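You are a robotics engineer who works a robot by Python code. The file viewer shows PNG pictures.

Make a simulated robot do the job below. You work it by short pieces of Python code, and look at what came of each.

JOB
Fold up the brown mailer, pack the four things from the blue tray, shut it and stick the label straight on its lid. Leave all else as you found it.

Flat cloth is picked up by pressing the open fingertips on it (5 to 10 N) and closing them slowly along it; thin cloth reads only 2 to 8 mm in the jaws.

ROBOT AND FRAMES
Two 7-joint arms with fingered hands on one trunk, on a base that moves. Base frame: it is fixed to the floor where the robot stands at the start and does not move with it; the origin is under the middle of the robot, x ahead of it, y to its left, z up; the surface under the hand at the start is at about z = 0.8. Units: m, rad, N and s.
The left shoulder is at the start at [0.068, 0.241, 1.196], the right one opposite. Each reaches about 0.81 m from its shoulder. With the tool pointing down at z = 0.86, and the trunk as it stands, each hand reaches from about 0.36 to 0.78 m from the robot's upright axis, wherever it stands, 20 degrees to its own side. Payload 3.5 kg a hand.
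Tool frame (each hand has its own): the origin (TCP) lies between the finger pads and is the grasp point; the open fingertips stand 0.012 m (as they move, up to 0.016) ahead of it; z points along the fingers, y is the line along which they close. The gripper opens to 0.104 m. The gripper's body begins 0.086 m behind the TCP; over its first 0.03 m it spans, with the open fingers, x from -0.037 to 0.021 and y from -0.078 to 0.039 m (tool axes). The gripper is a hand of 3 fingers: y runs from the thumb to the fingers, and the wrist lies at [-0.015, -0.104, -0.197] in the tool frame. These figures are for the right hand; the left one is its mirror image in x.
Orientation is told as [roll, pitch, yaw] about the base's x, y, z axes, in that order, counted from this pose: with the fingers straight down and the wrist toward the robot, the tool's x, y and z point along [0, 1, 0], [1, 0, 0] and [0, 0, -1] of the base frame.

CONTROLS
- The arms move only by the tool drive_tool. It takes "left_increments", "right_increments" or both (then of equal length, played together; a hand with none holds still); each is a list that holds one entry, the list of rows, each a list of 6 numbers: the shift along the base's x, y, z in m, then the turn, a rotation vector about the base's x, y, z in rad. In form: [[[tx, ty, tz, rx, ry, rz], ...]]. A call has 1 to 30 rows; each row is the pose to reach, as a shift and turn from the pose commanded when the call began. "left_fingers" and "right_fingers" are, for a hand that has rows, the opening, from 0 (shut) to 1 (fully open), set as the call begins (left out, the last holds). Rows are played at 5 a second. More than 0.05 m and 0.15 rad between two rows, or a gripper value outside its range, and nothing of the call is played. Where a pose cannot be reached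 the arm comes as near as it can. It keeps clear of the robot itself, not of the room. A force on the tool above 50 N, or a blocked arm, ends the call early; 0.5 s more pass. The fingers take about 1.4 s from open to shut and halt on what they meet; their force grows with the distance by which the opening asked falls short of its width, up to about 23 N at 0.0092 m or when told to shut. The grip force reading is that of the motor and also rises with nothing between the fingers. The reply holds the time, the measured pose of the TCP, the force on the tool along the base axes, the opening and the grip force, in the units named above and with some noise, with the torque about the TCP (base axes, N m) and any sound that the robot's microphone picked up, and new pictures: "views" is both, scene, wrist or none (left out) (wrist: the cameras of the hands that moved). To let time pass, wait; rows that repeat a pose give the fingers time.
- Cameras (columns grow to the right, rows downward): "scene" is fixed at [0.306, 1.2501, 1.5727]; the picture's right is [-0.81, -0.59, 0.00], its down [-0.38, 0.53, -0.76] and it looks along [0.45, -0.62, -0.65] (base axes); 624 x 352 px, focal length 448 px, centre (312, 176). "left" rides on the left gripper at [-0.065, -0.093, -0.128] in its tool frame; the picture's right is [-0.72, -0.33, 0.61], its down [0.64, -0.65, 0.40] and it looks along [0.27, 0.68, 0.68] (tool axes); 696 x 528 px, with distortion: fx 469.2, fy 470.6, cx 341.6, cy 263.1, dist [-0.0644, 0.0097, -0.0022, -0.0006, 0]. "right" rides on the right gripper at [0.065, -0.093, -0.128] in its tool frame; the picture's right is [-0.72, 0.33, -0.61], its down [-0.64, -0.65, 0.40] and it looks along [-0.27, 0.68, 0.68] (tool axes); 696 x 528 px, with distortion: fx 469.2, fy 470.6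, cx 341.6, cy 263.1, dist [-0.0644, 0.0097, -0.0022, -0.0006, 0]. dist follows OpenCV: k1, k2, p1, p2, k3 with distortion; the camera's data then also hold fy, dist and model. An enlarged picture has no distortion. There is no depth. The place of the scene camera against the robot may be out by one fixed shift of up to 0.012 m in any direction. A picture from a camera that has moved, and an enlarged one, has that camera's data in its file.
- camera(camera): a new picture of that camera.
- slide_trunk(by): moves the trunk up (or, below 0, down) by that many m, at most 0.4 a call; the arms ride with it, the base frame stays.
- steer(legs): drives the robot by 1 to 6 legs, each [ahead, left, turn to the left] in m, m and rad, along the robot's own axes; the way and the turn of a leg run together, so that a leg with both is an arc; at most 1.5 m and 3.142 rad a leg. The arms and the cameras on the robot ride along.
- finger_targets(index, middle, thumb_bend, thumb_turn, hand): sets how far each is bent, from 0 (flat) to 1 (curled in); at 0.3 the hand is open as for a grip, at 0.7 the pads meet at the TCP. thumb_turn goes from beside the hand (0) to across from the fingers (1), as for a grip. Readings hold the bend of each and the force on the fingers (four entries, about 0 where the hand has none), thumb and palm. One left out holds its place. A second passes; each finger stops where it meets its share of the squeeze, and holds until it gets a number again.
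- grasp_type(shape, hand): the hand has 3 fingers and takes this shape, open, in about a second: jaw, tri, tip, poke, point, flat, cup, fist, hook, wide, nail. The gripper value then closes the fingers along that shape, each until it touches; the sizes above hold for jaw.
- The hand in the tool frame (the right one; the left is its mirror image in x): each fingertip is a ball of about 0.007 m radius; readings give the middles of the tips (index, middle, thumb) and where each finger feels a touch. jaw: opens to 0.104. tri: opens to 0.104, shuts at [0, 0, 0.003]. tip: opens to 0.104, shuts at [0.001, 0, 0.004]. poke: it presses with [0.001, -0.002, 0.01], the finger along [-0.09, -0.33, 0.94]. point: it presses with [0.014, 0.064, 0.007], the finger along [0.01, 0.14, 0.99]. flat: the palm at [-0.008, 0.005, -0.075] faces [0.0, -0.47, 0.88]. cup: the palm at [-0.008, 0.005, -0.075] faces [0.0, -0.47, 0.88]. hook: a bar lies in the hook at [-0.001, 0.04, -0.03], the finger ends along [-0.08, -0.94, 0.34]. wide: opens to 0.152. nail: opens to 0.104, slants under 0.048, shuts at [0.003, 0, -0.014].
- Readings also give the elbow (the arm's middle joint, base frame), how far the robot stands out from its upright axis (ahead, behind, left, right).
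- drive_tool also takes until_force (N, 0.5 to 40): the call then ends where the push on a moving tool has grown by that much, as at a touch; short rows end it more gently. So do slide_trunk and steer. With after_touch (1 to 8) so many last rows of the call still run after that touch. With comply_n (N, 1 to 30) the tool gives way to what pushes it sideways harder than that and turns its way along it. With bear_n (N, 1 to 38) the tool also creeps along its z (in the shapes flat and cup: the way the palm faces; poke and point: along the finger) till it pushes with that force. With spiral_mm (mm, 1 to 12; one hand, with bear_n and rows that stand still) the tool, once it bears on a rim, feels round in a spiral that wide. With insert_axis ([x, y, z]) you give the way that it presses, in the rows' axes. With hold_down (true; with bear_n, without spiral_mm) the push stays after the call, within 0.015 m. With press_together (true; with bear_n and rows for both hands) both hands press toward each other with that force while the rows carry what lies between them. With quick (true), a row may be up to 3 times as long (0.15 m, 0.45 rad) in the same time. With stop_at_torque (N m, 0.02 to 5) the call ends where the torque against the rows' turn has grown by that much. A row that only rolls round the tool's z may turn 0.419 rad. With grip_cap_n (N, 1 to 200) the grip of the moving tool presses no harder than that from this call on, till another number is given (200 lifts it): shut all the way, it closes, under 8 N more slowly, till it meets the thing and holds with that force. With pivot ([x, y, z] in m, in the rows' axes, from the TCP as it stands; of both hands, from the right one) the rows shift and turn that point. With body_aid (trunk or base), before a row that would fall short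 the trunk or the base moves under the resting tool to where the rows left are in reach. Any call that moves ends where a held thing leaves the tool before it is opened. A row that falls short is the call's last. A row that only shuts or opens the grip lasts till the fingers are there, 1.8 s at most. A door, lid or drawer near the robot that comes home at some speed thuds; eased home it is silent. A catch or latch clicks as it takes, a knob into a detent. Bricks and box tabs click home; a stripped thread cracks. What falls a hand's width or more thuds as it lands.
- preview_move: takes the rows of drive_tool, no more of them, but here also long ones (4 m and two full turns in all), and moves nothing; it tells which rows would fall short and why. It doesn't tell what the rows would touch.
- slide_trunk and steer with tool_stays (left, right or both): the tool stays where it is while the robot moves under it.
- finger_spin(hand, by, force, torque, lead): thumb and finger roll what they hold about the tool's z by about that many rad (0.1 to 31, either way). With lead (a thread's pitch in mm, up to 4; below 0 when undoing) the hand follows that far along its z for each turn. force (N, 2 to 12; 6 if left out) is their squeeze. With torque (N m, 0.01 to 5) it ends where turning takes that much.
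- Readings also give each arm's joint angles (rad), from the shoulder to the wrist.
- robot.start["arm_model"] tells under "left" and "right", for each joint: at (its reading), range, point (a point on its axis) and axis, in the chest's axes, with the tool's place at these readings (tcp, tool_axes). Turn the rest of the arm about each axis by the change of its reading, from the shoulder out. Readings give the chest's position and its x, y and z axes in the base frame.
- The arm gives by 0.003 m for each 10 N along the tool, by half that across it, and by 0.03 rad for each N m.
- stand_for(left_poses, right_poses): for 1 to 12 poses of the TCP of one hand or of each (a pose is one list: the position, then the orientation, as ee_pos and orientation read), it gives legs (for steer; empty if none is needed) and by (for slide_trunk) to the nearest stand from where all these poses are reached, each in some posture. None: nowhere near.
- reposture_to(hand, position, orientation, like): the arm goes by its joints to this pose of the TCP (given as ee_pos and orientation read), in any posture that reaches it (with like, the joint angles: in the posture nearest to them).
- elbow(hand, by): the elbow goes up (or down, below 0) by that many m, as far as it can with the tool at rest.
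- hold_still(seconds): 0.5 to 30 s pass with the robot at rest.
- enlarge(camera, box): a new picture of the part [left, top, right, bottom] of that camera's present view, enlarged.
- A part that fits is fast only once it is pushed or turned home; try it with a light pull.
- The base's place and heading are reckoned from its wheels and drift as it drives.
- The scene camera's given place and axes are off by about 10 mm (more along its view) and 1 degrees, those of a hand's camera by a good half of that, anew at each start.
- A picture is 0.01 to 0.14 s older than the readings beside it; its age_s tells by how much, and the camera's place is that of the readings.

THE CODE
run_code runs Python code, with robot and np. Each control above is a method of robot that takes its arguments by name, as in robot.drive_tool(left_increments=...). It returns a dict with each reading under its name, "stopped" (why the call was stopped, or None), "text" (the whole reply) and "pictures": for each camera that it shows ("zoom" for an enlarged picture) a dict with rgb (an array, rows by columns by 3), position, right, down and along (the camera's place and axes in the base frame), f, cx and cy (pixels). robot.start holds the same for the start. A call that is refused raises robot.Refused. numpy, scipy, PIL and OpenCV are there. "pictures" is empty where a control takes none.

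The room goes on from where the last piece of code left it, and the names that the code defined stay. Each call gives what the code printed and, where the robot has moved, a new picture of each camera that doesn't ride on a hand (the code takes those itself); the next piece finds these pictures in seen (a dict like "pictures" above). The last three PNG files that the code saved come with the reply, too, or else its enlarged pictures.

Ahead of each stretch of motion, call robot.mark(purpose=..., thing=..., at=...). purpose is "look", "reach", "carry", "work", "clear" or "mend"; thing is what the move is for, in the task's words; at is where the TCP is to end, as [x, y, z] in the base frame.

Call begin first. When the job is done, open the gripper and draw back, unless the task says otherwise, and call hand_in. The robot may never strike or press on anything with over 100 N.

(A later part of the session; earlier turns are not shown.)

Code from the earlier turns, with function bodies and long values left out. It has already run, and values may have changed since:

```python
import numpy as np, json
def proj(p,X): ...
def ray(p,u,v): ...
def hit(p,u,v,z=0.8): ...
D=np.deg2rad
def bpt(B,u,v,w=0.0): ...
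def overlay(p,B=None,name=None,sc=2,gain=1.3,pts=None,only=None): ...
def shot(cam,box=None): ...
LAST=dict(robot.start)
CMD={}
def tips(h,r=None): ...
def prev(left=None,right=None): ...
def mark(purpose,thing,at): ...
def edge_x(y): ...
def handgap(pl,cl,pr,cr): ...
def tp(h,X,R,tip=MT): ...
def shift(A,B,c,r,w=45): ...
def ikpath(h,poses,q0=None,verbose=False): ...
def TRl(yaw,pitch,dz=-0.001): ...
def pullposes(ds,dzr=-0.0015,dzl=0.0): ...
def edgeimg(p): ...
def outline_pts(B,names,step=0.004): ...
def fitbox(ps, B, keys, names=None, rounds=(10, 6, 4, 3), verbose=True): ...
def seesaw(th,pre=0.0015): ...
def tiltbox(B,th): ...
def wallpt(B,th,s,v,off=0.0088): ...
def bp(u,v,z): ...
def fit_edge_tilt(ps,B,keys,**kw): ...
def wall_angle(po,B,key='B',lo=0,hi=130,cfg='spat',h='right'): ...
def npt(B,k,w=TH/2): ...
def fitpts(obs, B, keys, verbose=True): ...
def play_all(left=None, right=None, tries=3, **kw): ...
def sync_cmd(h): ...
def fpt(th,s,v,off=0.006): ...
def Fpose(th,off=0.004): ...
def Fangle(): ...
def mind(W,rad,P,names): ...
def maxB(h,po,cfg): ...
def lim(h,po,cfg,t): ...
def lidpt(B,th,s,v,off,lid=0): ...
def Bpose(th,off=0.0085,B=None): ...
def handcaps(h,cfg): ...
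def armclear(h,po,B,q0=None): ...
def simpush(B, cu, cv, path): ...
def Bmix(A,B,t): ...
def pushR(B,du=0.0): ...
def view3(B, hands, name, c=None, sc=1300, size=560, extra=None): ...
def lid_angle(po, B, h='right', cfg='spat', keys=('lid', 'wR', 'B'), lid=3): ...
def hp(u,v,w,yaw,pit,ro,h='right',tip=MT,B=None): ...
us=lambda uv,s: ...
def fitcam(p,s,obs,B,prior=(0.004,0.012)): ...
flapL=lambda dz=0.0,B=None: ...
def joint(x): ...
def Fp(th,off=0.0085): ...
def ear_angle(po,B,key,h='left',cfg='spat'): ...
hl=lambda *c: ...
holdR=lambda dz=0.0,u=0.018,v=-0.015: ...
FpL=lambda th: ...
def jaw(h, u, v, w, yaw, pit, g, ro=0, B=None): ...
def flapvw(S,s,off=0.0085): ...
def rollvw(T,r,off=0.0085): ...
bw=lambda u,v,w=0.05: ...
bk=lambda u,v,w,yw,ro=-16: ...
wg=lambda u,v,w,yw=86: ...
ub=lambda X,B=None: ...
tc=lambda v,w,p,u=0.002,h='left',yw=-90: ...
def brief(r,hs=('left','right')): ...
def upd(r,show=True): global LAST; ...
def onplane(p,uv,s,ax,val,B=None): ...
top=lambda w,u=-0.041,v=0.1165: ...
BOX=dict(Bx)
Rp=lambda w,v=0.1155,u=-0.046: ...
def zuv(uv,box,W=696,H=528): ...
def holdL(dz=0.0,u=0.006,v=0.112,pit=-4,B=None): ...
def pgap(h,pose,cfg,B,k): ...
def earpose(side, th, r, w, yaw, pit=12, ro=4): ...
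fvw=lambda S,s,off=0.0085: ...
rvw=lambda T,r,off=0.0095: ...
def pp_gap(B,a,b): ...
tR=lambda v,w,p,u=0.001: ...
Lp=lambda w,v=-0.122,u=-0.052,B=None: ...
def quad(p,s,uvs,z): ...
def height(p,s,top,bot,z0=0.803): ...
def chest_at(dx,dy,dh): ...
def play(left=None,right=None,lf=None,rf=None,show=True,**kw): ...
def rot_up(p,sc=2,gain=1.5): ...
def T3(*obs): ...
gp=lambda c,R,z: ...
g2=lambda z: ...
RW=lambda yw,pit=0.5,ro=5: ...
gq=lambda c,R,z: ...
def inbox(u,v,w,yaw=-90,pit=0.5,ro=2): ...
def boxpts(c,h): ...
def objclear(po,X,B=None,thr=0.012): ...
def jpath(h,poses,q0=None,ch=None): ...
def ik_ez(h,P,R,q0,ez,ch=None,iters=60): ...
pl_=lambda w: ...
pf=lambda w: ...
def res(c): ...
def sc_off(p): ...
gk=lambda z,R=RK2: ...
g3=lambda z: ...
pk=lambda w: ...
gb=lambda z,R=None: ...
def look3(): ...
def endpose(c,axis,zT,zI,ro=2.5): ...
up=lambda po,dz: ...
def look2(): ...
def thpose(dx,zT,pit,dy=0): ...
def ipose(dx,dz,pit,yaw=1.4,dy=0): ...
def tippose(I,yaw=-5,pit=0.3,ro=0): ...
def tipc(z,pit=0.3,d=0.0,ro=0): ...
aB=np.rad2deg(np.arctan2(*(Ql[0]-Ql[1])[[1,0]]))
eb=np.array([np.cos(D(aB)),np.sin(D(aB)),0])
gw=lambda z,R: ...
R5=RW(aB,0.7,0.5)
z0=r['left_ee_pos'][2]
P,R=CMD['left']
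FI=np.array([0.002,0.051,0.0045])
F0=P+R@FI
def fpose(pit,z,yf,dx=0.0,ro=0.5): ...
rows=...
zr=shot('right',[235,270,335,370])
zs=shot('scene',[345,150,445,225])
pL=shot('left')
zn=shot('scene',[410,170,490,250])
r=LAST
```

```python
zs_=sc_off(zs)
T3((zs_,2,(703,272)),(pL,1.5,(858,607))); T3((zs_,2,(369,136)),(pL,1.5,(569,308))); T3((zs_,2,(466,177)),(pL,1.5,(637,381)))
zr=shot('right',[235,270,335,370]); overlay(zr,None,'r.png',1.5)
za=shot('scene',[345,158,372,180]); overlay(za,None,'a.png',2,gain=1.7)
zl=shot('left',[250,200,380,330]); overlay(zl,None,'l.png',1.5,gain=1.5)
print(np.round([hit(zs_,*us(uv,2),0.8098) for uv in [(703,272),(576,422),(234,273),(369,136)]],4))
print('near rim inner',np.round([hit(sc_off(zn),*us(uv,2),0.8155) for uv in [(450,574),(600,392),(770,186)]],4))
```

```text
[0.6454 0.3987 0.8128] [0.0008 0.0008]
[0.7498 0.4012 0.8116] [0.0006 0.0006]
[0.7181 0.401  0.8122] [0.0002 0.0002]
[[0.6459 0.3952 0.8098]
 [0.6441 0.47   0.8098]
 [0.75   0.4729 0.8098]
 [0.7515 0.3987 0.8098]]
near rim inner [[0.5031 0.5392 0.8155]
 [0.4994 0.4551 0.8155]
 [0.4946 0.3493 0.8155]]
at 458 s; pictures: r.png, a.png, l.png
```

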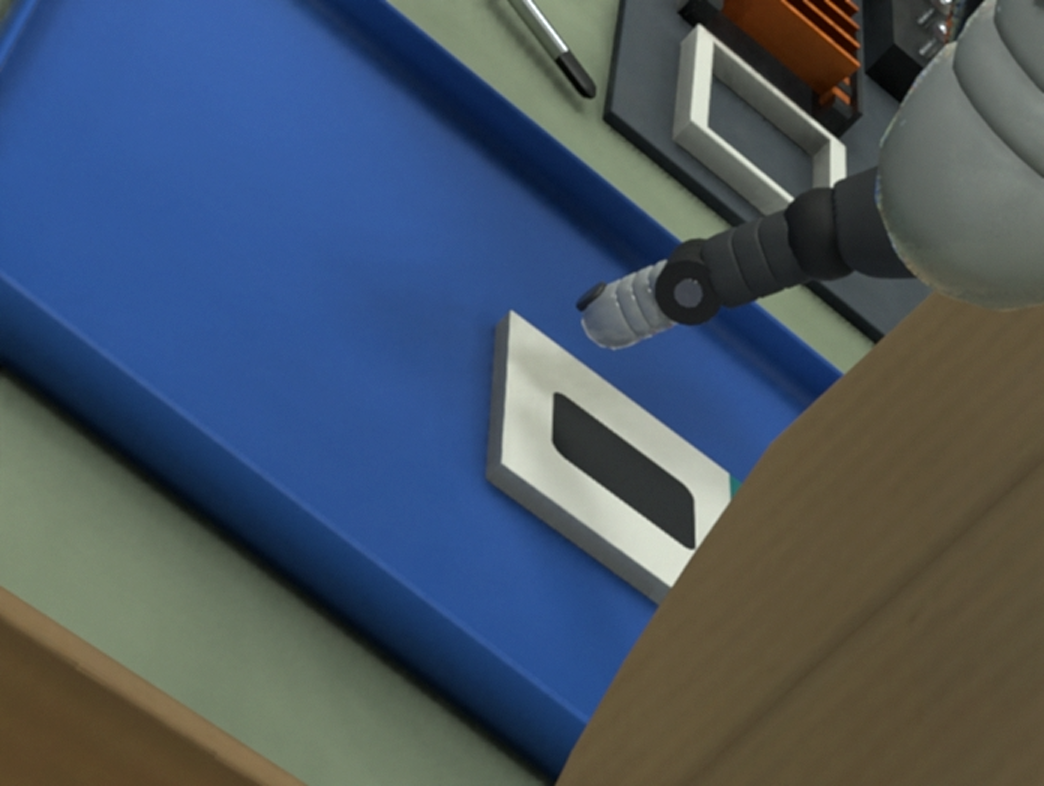

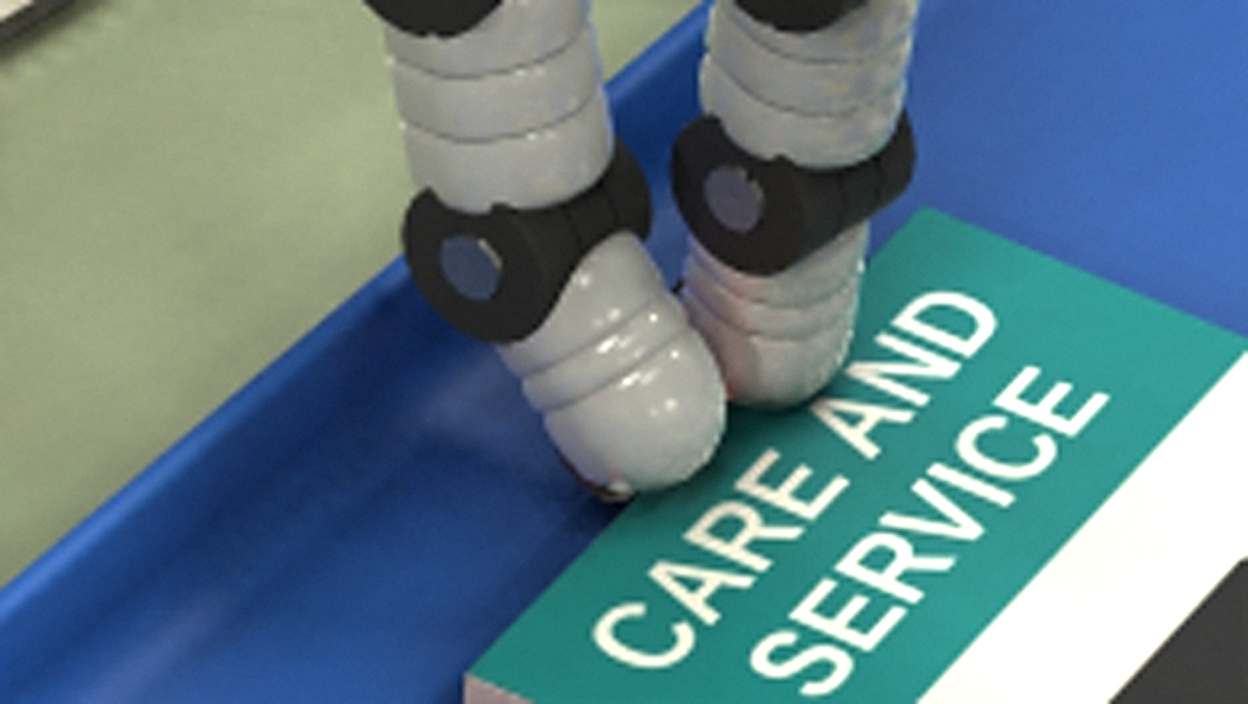

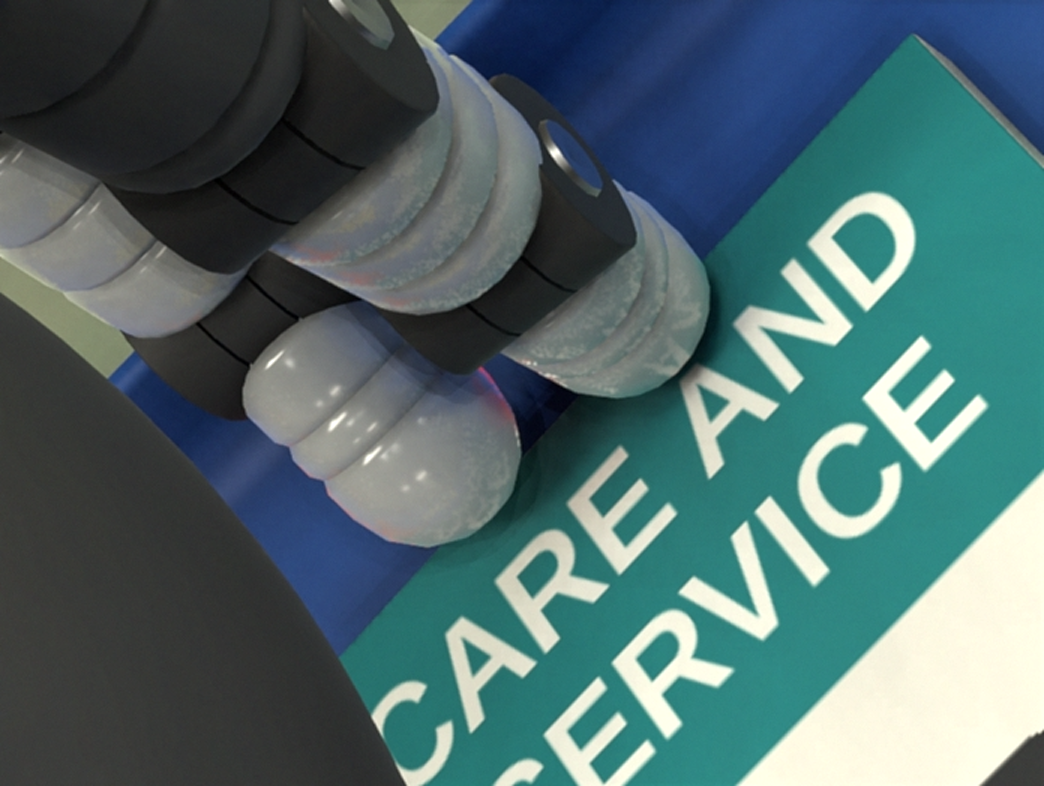

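```python
cB=np.array([0.6979,0.4352,0]); aB=1.6; eb=np.array([np.cos(D(aB)),np.sin(D(aB)),0])
sync_cmd('left'); P,R=CMD['left']; R3=RW(aB,1.2,2.5); R4=RW(aB,1.6,2.5)
mark('mend','booklet',gw(0.812,R4)[0])
r=play(left=[(P+[0,0,0.004],RW(-4,-10,1)),gw(0.830,RW(-1.5,-5,1.5)),gw(0.824,RW(aB,0,2.5)),gw(0.817,R3),gw(0.8128,R3)],lf=0.76,grip_cap_n=200); print(np.round(tips('left'),4))
mark('work','booklet',gw(0.812,R4)[0])
r=play(left=[gw(0.8125,R4)]*7,lf=0.61,grip_cap_n=9,bear_n=7); print(r['left_fingertips']); print(np.round(tips('left'),4)); print(sync_cmd('left'))
zs,pL=look2()
```

```text
t 461.7 stopped: None []
  left [0.6966, 0.4354, 0.8112] [ 2.2 -1.3  1.3] F [-0.7, 0.5, 0.4] T [-0.01, 0.0, 0.01] w 0.1129 g 0.1 ff [0.0, 0.1, 0.0, 0.1, 0.0, 0.0]
  right [0.4624, -0.2054, 1.0999] [  0.3 -32.1  87.6] F [-0.6, 0.0, 1.2] T [0.0, -0.02, 0.0] w 0.0437 g 0.1 ff [0.1, 0.0, 0.0, 0.0, 0.1, 0.0]
[[0.7564 0.4311 0.8101]
 [0.7609 0.449  0.8124]
 [0.6312 0.4334 0.8111]]
t 463.6 stopped: None [('left_mean force', [-0.19, -0.02, 6.19]), ('right_mean force', [-0.25, 0.1, 0.05])]
  extra: ['left_touch: [[-0.0068, 0.0499, 0.0017], [0.008, 0.0548, 0.0093], [-0.0002, -0.0559, 0.0023]]']
  left [0.6971, 0.436, 0.8132] [ 2.6 -1.7  1.8] F [0.6, 0.6, 8.1] T [-0.03, 0.21, -0.04] w 0.098 g 9.6 ff [8.2, 1.7, 0.0, 0.0, 10.3, 0.1]
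  right [0.4619, -0.2057, 1.0998] [  0.2 -32.1  87.6] F [-0.5, 0.1, 0.4] T [-0.01, 0.02, 0.0] w 0.0437 g 0.1 ff [0.0, 0.0, 0.0, 0.0, 0.0, 0.1]
[[-0.0061, 0.054, 0.0026], [0.0114, 0.0558, 0.0044], [0.0003, -0.0606, 0.0012]]
[[0.7513 0.4317 0.8119]
 [0.7526 0.4493 0.811 ]
 [0.6366 0.4345 0.8102]]
[-0.0002 -0.0012 -0.0032]
at 464 s; pictures: scene, z.png, l.png
```

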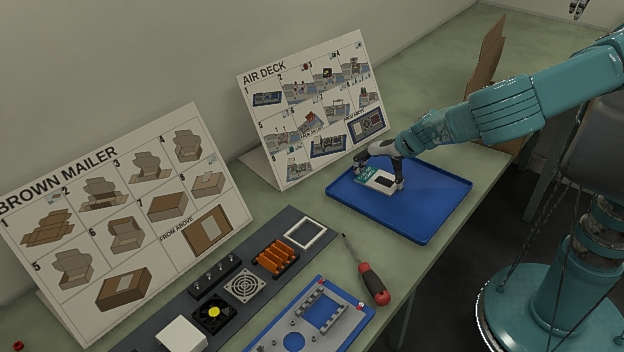

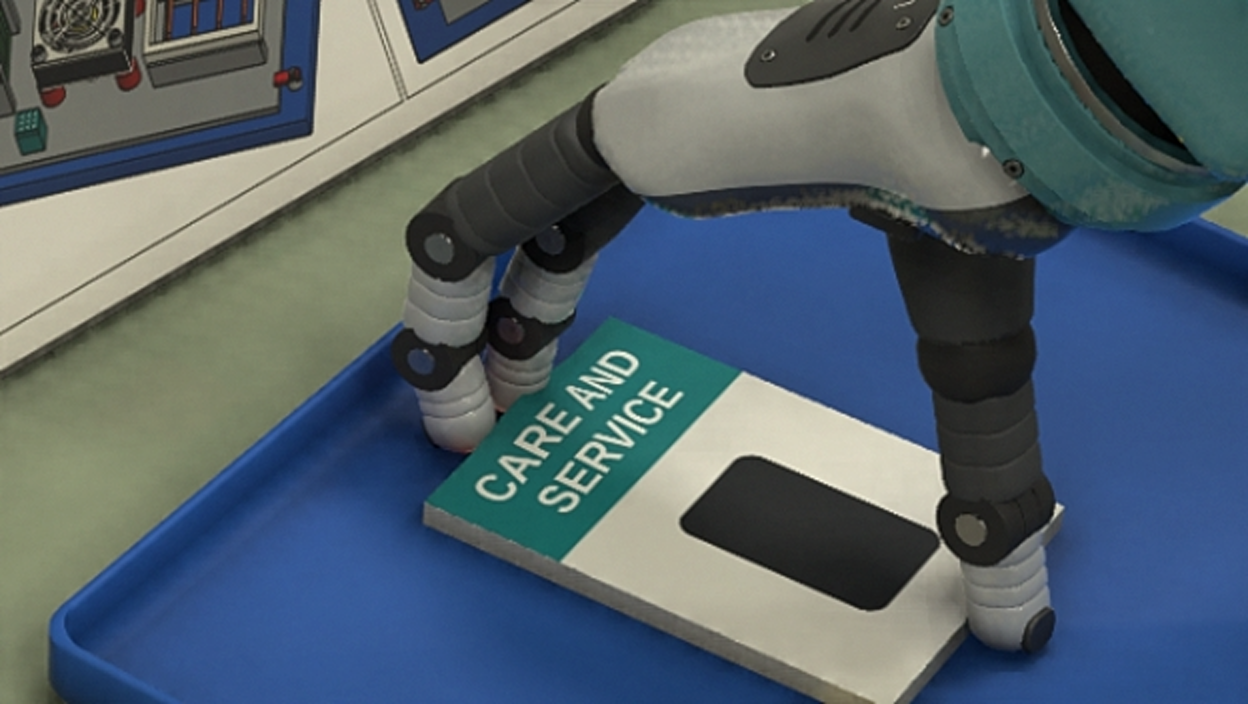

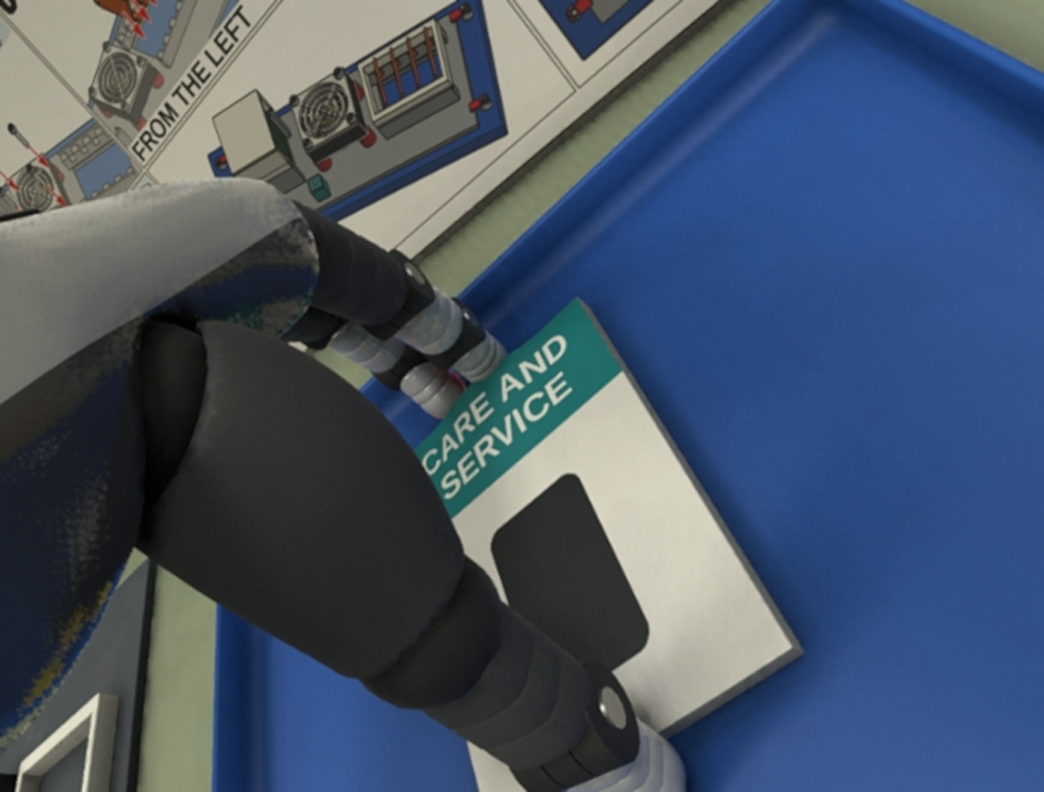

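```python
from scipy.optimize import brentq
TM=np.array([0.0114,0.0553,0.004]); TT3=np.array([0.0002,-0.060,0.0015]); P,R=CMD['left']; M0=P+R@TM; print(M0,P+R@TT3)
def mpose(ro,zM,zT,dx=0.0,yaw=None,TMx=TM,TTx=TT3):
    yaw=aB if yaw is None else yaw
    f=lambda p:(RW(yaw,p,ro)@(TMx-TTx))[2]-(zM-zT); R=RW(yaw,brentq(f,-40,40),ro)
    return (np.array([M0[0],M0[1],zM])+eb*dx-R@TMx,R)
rows=[mpose(ro,zM,zT) for ro,zM,zT in [(-2,0.8108,0.8092),(-8,0.8112,0.8097),(-14,0.8116,0.810),(-20,0.8119,0.810),(-26,0.8122,0.810),(-30,0.8124,0.810),(-30,0.8124,0.810),(-30,0.8124,0.810)]]
print(ikpath('left',rows)); mark('work','booklet',rows[-1][0])
r=play(left=rows); print(r['left_fingertips']); print(np.round(tips('left'),4))
zs,pL=look2(); za=shot('scene',[345,158,377,184]); overlay(za,None,'a.png',1.5,gain=1.6)
```

```text
[0.7519 0.4482 0.8086] [0.637  0.4331 0.8063]
('err 0.0446 margin 0.00 elbow z 1.152', array([ 2.03,  1.82, -2.57,  1.72, -0.14,  0.11,  2.09]))
t 465.9 stopped: None [('left_mean force', [-0.58, 0.32, 2.87]), ('right_mean force', [-0.01, 0.1, 0.25])]
  extra: ['left_touch: [[-0.0051, 0.0498, 0.0053], [0.0144, 0.0507, 0.0048], [0.0003, -0.054, 0.0037]]']
  left [0.6968, 0.4389, 0.8174] [-30.3  -4.6   1.1] F [-1.7, 0.3, 1.8] T [0.03, 0.02, -0.01] w 0.0997 g 8.8 ff [6.2, 0.8, 0.0, 0.0, 7.6, 0.0]
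  right [0.4621, -0.2055, 1.1] [  0.2 -32.1  87.6] F [0.0, 0.2, 0.7] T [-0.03, 0.0, 0.0] w 0.0437 g 0.0 ff [0.0, 0.0, 0.0, 0.0, 0.1, 0.0]
[[-0.0059, 0.0529, 0.0041], [0.0114, 0.0558, 0.0044], [0.0, -0.059, 0.0018]]
[[0.7497 0.4328 0.8211]
 [0.753  0.4476 0.8123]
 [0.6381 0.4368 0.8111]]
at 466 s; pictures: scene, z.png, l.png, a.png
```

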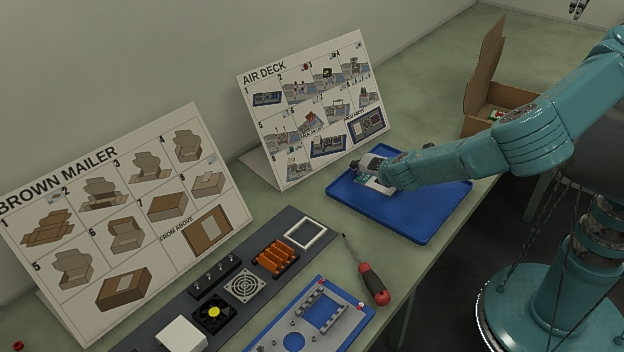

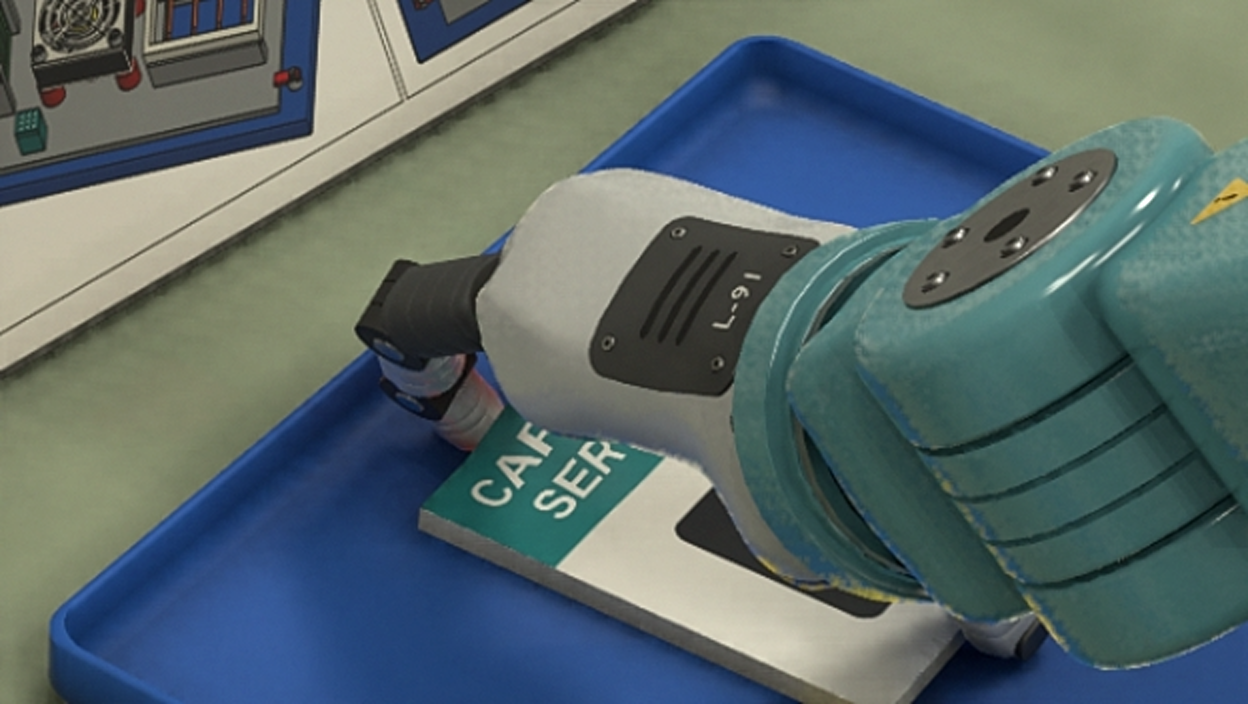

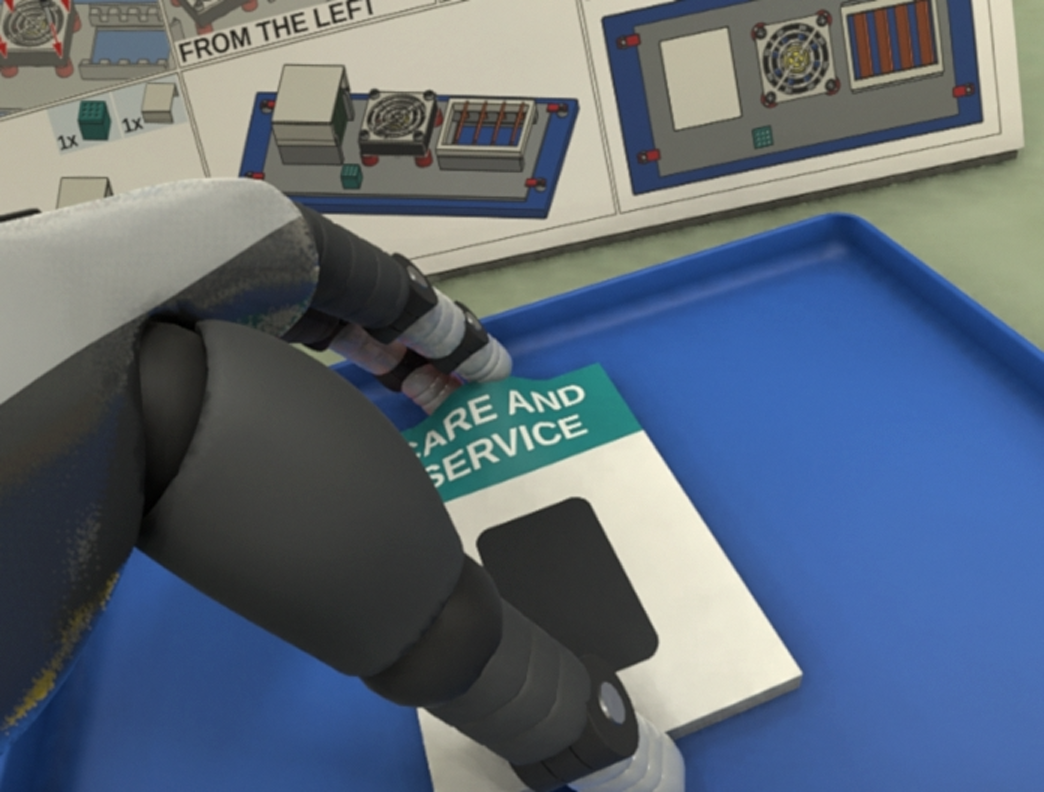

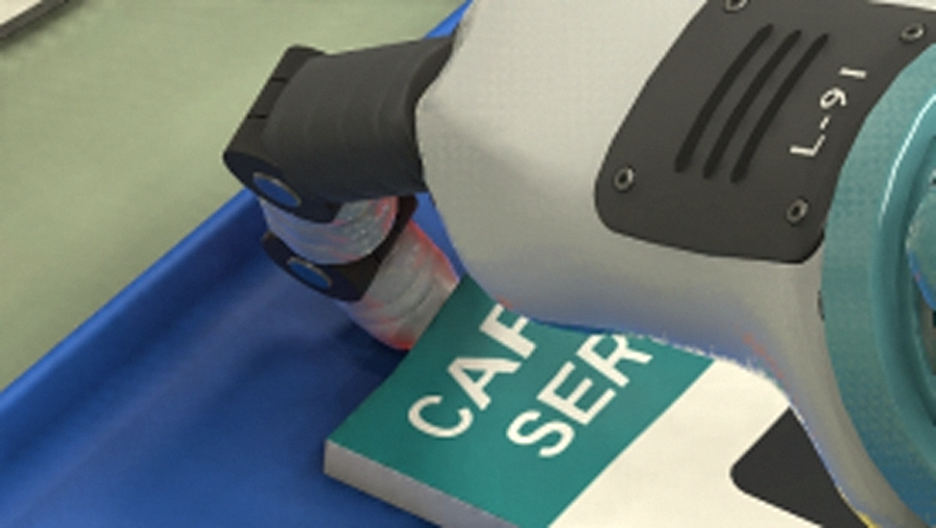

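```python
print(r['left_joint angles'],r['left_elbow']); sync_cmd('left')
TI3=np.array([-0.0059,0.0535,0.004]); TT3=np.array([0.0,-0.059,0.0018]); P,R=CMD['left']; M0=P+R@TI3; print(M0,P+R@TT3)
ip=lambda ro,zI,zT,dx,yaw=None: mpose(ro,zI,zT,dx,yaw,TMx=TI3,TTx=TT3)
rowsA=[ip(-25,0.8205,0.8106,0.001),ip(-18,0.8208,0.811,0.003),ip(-11,0.821,0.8112,0.005,1.0),ip(-4,0.821,0.8112,0.008,0.3),ip(2,0.821,0.8112,0.010,-0.3)]
rowsB=[ip(3,0.830,0.8116,0.013,-0.6),ip(3,0.839,0.812,0.024,-0.8),ip(3,0.841,0.8122,0.040,-0.8),ip(3,0.837,0.8122,0.054,-0.8),ip(3,0.831,0.812,0.060,-0.8)]
prev(left=rowsA+rowsB); jpath('left',rowsA+rowsB)
```

```text
[1.946, 1.78, -2.566, 1.705, 0.134, 0.124, 1.859] [0.3779, 0.5967, 1.162]
[0.75   0.4328 0.8211] [0.6379 0.4367 0.8109]
every row is in reach
left fingertips at the last pose, as now bent (base frame): [[0.809, 0.434, 0.831], [0.812, 0.451, 0.832], [0.699, 0.442, 0.811]]
[0.697 0.438 0.817] [ 1.82  1.76 -2.44  1.78  0.11 -0.02  1.86] 0.0001 0.12 elbow [0.38 0.6  1.17] d 0.410
[0.699 0.438 0.818] [ 1.56  1.72 -2.2   1.86  0.06 -0.19  1.89] 0.0 0.36 elbow [0.39 0.6  1.18] d 0.394
[0.701 0.439 0.819] [ 1.36  1.7  -2.    1.92  0.12 -0.34  1.79] 0.0 0.56 elbow [0.4  0.59 1.19] d 0.380
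[0.704 0.439 0.819] [ 1.28  1.67 -1.9   1.97  0.16 -0.51  1.69] 0.0 0.54 elbow [0.41 0.59 1.19] d 0.369
[0.706 0.439 0.819] [ 1.23  1.64 -1.84  2.01  0.17 -0.65  1.63] 0.0 0.51 elbow [0.42 0.59 1.19] d 0.361
[0.71  0.439 0.824] [ 1.18  1.64 -1.83  2.03 -0.01 -0.69  1.77] 0.0 0.48 elbow [0.42 0.59 1.19] d 0.355
[0.721 0.44  0.829] [ 1.14  1.63 -1.82  2.02 -0.17 -0.71  1.9 ] 0.0 0.49 elbow [0.42 0.59 1.19] d 0.358
[0.737 0.44  0.83 ] [ 1.12  1.6  -1.77  1.97 -0.16 -0.69  1.9 ] 0.0 0.54 elbow [0.43 0.58 1.18] d 0.368
[0.751 0.441 0.828] [ 1.11  1.57 -1.72  1.92 -0.03 -0.65  1.79] 0.0 0.6 elbow [0.44 0.58 1.18] d 0.381
[0.757 0.441 0.825] [ 1.11  1.55 -1.67  1.87  0.12 -0.62  1.66] 0.0 0.64 elbow [0.44 0.58 1.18] d 0.390
at 466 s; pictures: scene
```

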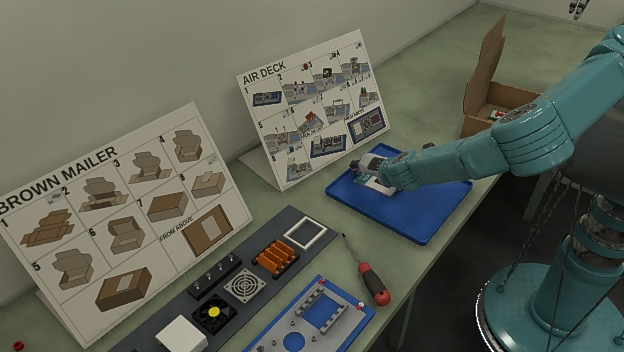

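```python
mark('mend','booklet',rowsB[-1][0])
r=play(left=rowsA); print(r['left_fingertips']); print(np.round(tips('left'),4))
zs,pL=look2(); za=shot('scene',[340,155,377,184]); overlay(za,None,'a.png',1.5,gain=1.6)
```

```text
t 467.4 stopped: None []
  extra: ['left_touch: [[-0.0059, 0.048, 0.0052], -, [0.0001, -0.0546, 0.0045]]']
  left [0.7053, 0.44, 0.8199] [ 2.2 -6.3 -0.3] F [-1.6, -0.8, 3.1] T [-0.01, 0.09, -0.03] w 0.0991 g 9.2 ff [4.5, 0.0, 0.1, 0.0, 5.3, 0.0]
  right [0.4622, -0.2055, 1.0999] [  0.2 -32.1  87.6] F [-0.2, -0.3, 0.1] T [-0.01, -0.02, 0.03] w 0.0437 g 0.1 ff [0.0, 0.0, 0.0, 0.0, 0.1, 0.0]
[[-0.0063, 0.0515, 0.0034], [0.0114, 0.0558, 0.0044], [0.0009, -0.0595, 0.0014]]
[[0.7569 0.4335 0.8219]
 [0.7613 0.4512 0.8221]
 [0.6463 0.4413 0.812 ]]
at 467 s; pictures: scene, z.png, l.png, a.png
```

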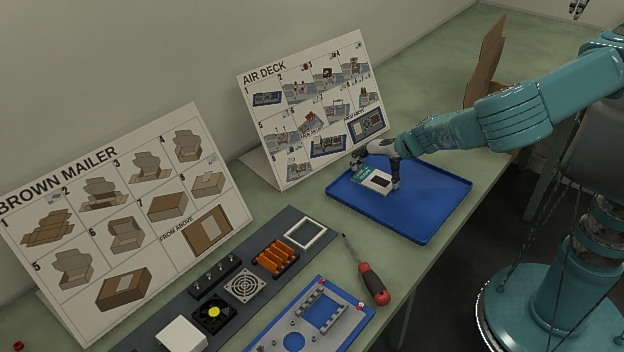

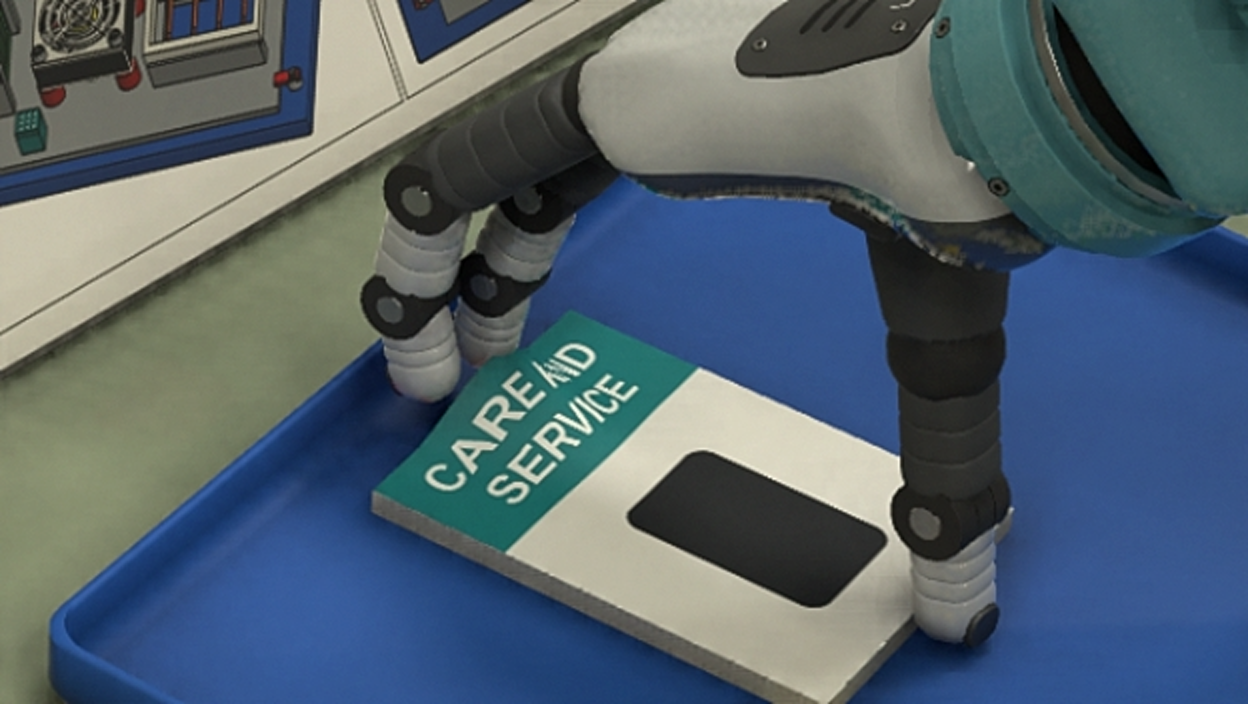

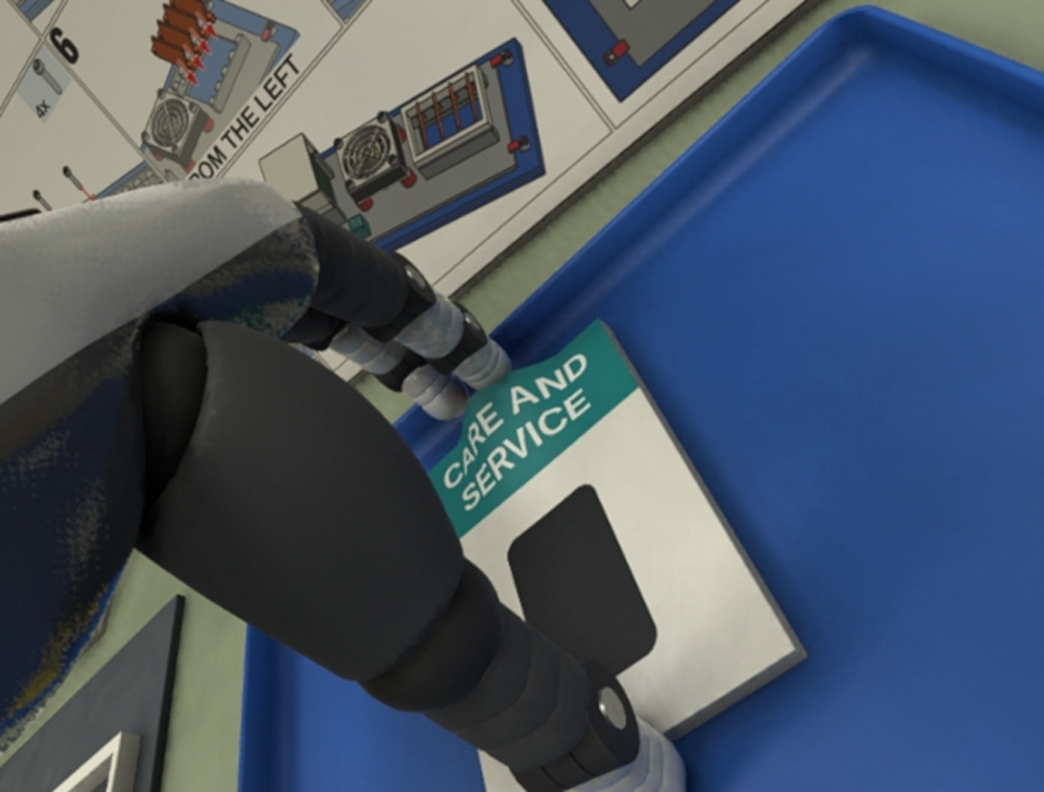

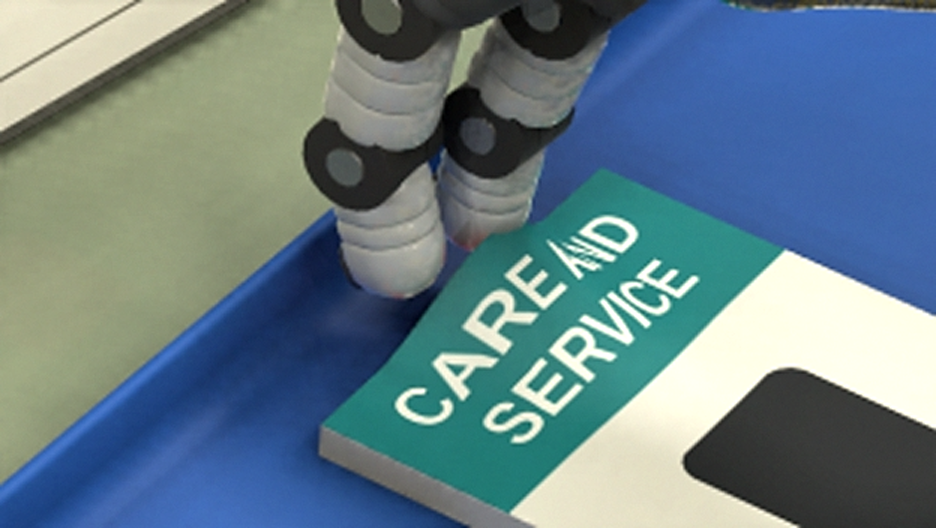

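```python
import inspect
pl=shot('left'); ps=shot('scene'); pr=shot('right')
overlay(pl,None,'a.png',sc=1.5,gain=1.2)
overlay(ps,None,'b.png',sc=2,gain=1.2)
overlay(pr,None,'c.png',sc=1.5,gain=1.2)
print(LAST['text'])
```

```text
t: 467.4
left_ee_pos: [0.7053, 0.44, 0.8199]
left_orientation: [0.038, -0.11, -0.006]
left_contact_force: [-1.6, -0.8, 3.1]
left_wrist_torque: [-0.01, 0.09, -0.03]
left_gripper_width: 0.0991
left_grip_force: 9.2
left_shape: wide
left_bend: [0.36, 0.33, 0.33, 0.97]
left_finger forces: [4.5, 0.0, 0.1, 0.0, 5.3, 0.0]
left_fingertips: [[-0.0063, 0.0515, 0.0034], [0.0114, 0.0558, 0.0044], [0.0009, -0.0595, 0.0014]]
left_touch: [[-0.0059, 0.048, 0.0052], -, [0.0001, -0.0546, 0.0045]]
left_joint angles: [1.559, 1.651, -2.155, 2.012, 0.178, -0.656, 1.59]
left_elbow: [0.4124, 0.5888, 1.1816]
right_ee_pos: [0.4622, -0.2055, 1.0999]
right_orientation: [0.004, -0.56, 1.529]
right_contact_force: [-0.2, -0.3, 0.1]
right_wrist_torque: [-0.01, -0.02, 0.03]
right_gripper_width: 0.0437
right_grip_force: 0.1
right_shape: jaw
right_bend: [0.54, 0.54, 0.53, 1.0]
right_finger forces: [0.0, 0.0, 0.0, 0.0, 0.1, 0.0]
right_fingertips: [[0.006, 0.0283, 0.0042], [-0.0121, 0.0276, 0.0038], [-0.0005, -0.0288, 0.0029]]
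right_joint angles: [0.97, 0.89, -0.476, 1.773, 2.332, -1.576, -1.007]
right_elbow: [0.2243, -0.4162, 1.0805]
left joints allow a turn about the tool's z of: [0.349, -2.094]
trunk travel left (down, up): [-0.293, 0.461]
robot x, y, heading: [0.1642, 0.106, -0.356]
stands out: [0.517, 0.24, 0.604, 0.543]
chest position: [0.2103, 0.0859, 1.1995]
chest axes: [[0.9299, -0.3433, -0.1319], [0.3463, 0.9381, 0.0002], [0.1237, -0.0458, 0.9913]]
stops so far: 1, the hardest at 51 N
at 467 s; pictures: a.png, b.png, c.png
```

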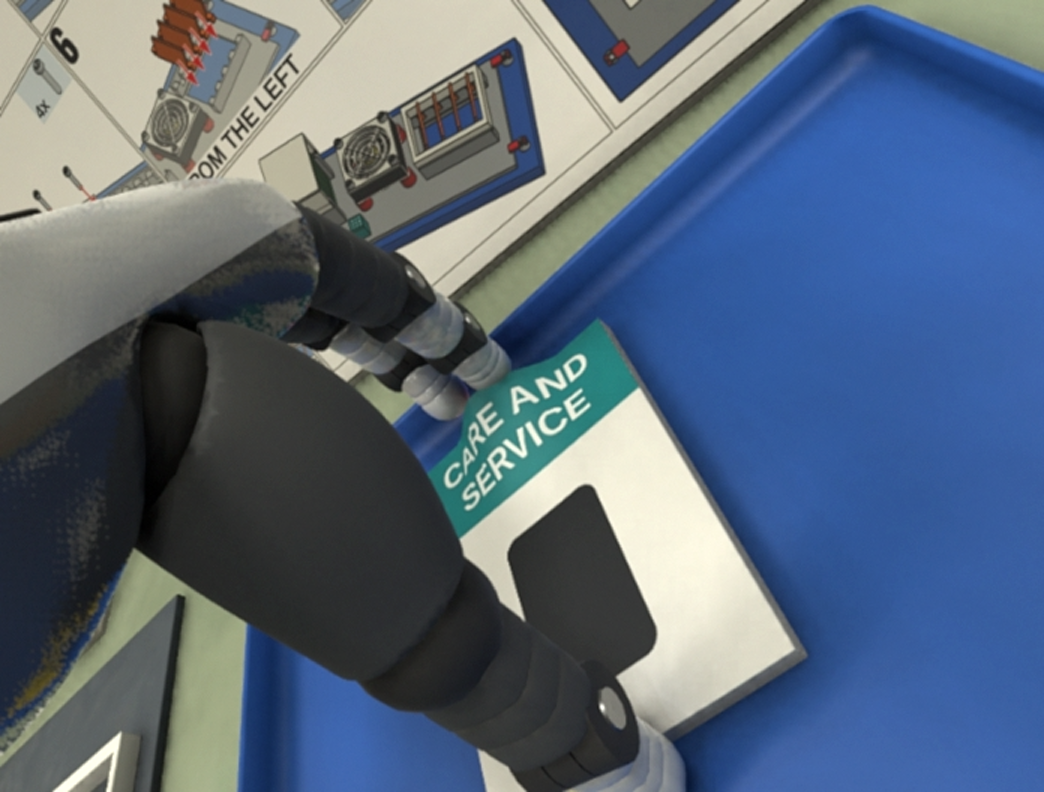

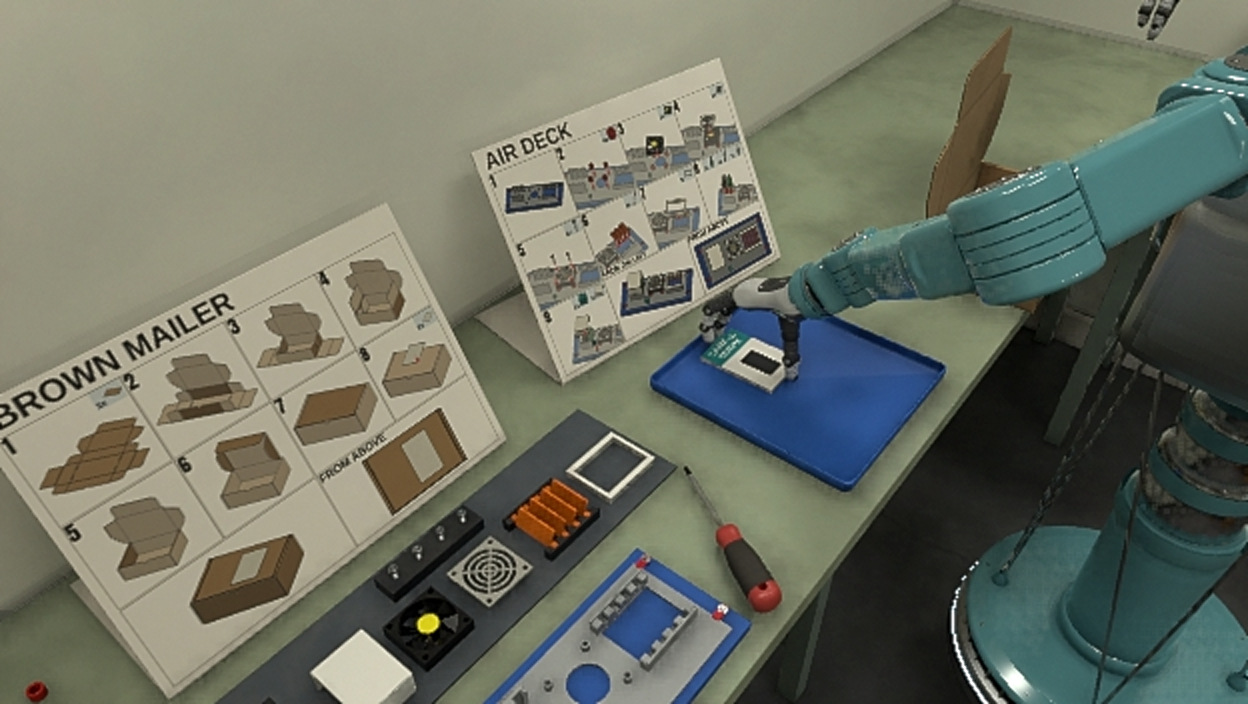

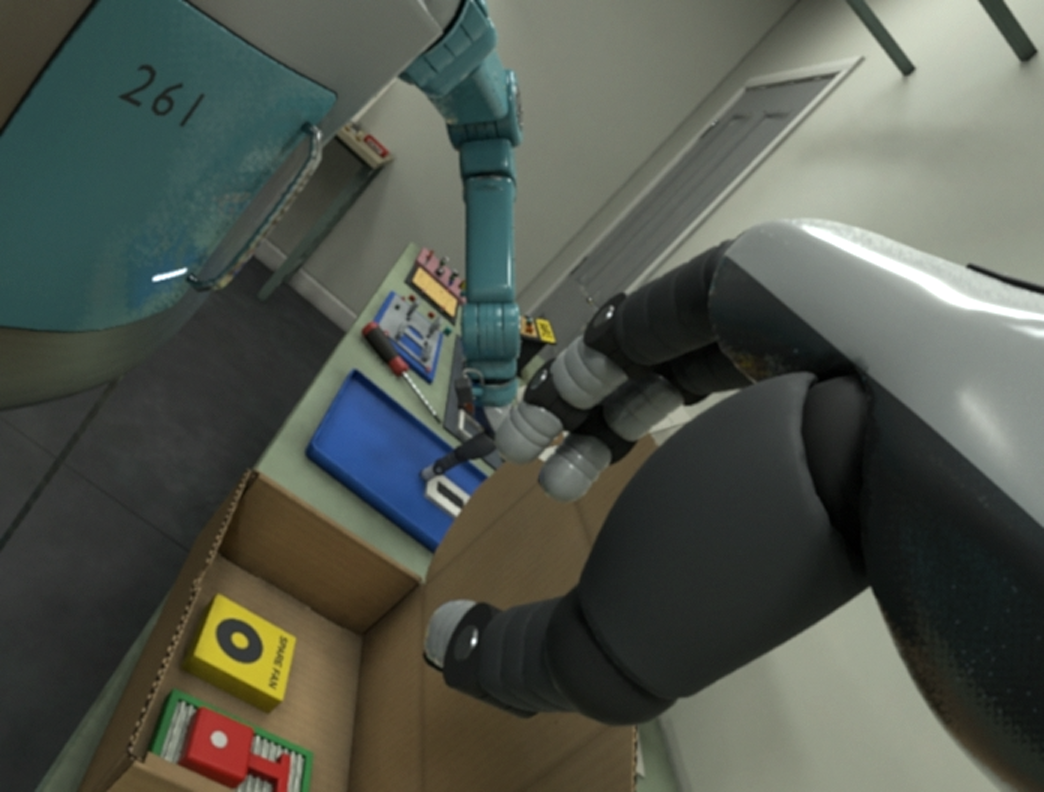

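```python
z1=shot('right',[390,450,490,528]); overlay(z1,None,'a.png',sc=1.5,gain=1.2)
z2=shot('scene',[410,120,490,170]); overlay(z2,None,'b.png',sc=1.5,gain=1.2)
print(hit(pr,(427,507),0.80) if True else 0)
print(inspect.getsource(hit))
```

```text
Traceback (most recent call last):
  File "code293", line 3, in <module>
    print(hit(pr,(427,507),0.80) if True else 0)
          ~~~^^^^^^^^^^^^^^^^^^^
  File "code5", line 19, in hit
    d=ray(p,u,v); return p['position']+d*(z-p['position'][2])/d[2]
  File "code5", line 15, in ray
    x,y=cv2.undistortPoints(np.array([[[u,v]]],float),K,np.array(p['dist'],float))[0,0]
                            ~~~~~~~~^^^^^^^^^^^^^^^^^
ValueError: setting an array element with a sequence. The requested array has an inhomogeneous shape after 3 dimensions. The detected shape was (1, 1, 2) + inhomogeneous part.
at 467 s; pictures: a.png, b.png
```

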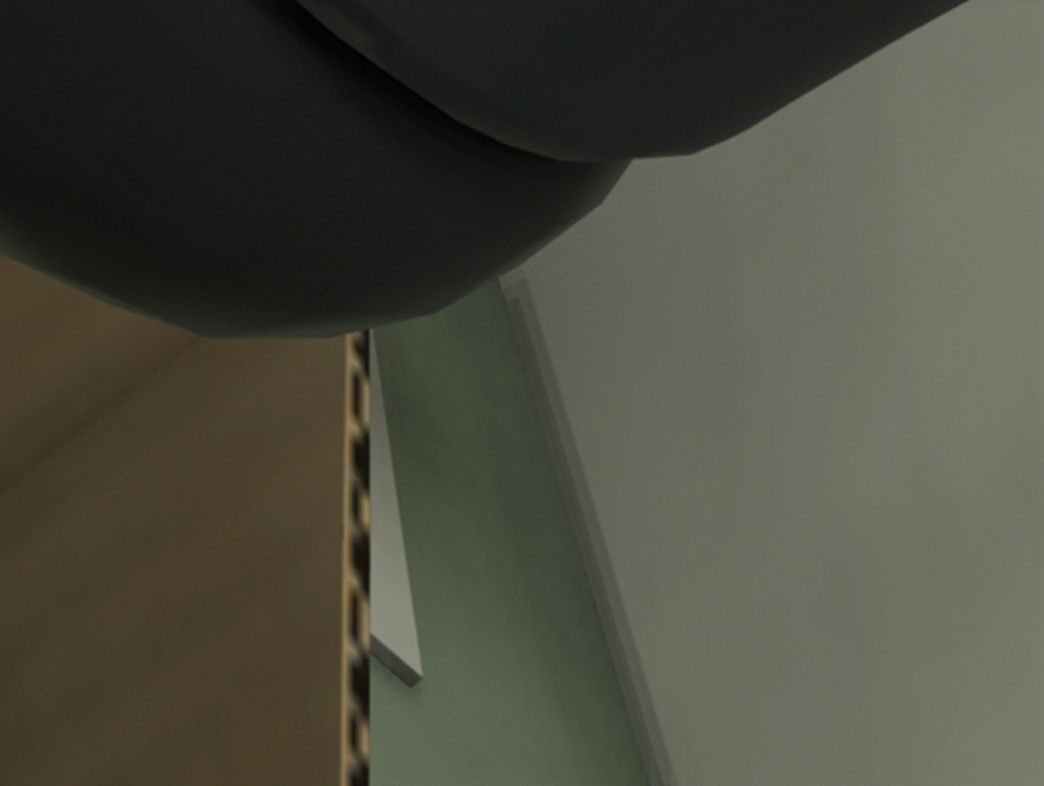

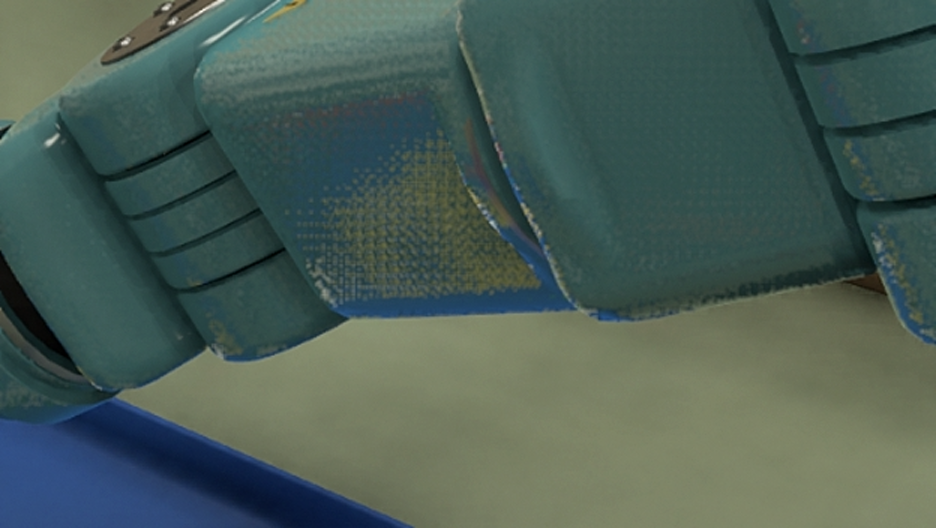

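```python
for uv in [(415/1.5,686/1.5),(422/1.5,679/1.5),(371/1.5,636/1.5),(371/1.5,330/1.5)]:
    for z in (0.80,0.805):
        X=hit(z1,uv[0],uv[1],z); print(z,X.round(4),proj(ps,X)[0].round(1))
print(z1['position'],z1['f'],z1['rgb'].shape)
print(ray(z1,415/1.5,686/1.5))
```

```text
0.8 [0.9722 0.1612 0.8   ] [347.8 103.5]
0.805 [0.9641 0.1541 0.805 ] [351.1 102.1]
0.8 [0.9751 0.1639 0.8   ] [346.6 103.6]
0.805 [0.9669 0.1567 0.805 ] [350.  102.1]
0.8 [0.963  0.1662 0.8   ] [349.3 105.1]
0.805 [0.955  0.1589 0.805 ] [352.7 103.6]
0.8 [0.9922 0.2457 0.8   ] [327.9 112.8]
0.805 [0.9837 0.2374 0.805 ] [331.7 111.1]
[ 0.3832 -0.3549  1.1608] 2933.6 (524, 696, 3)
[ 0.6831  0.5985 -0.4184]
at 467 s; pictures: none, as the robot has not moved
```

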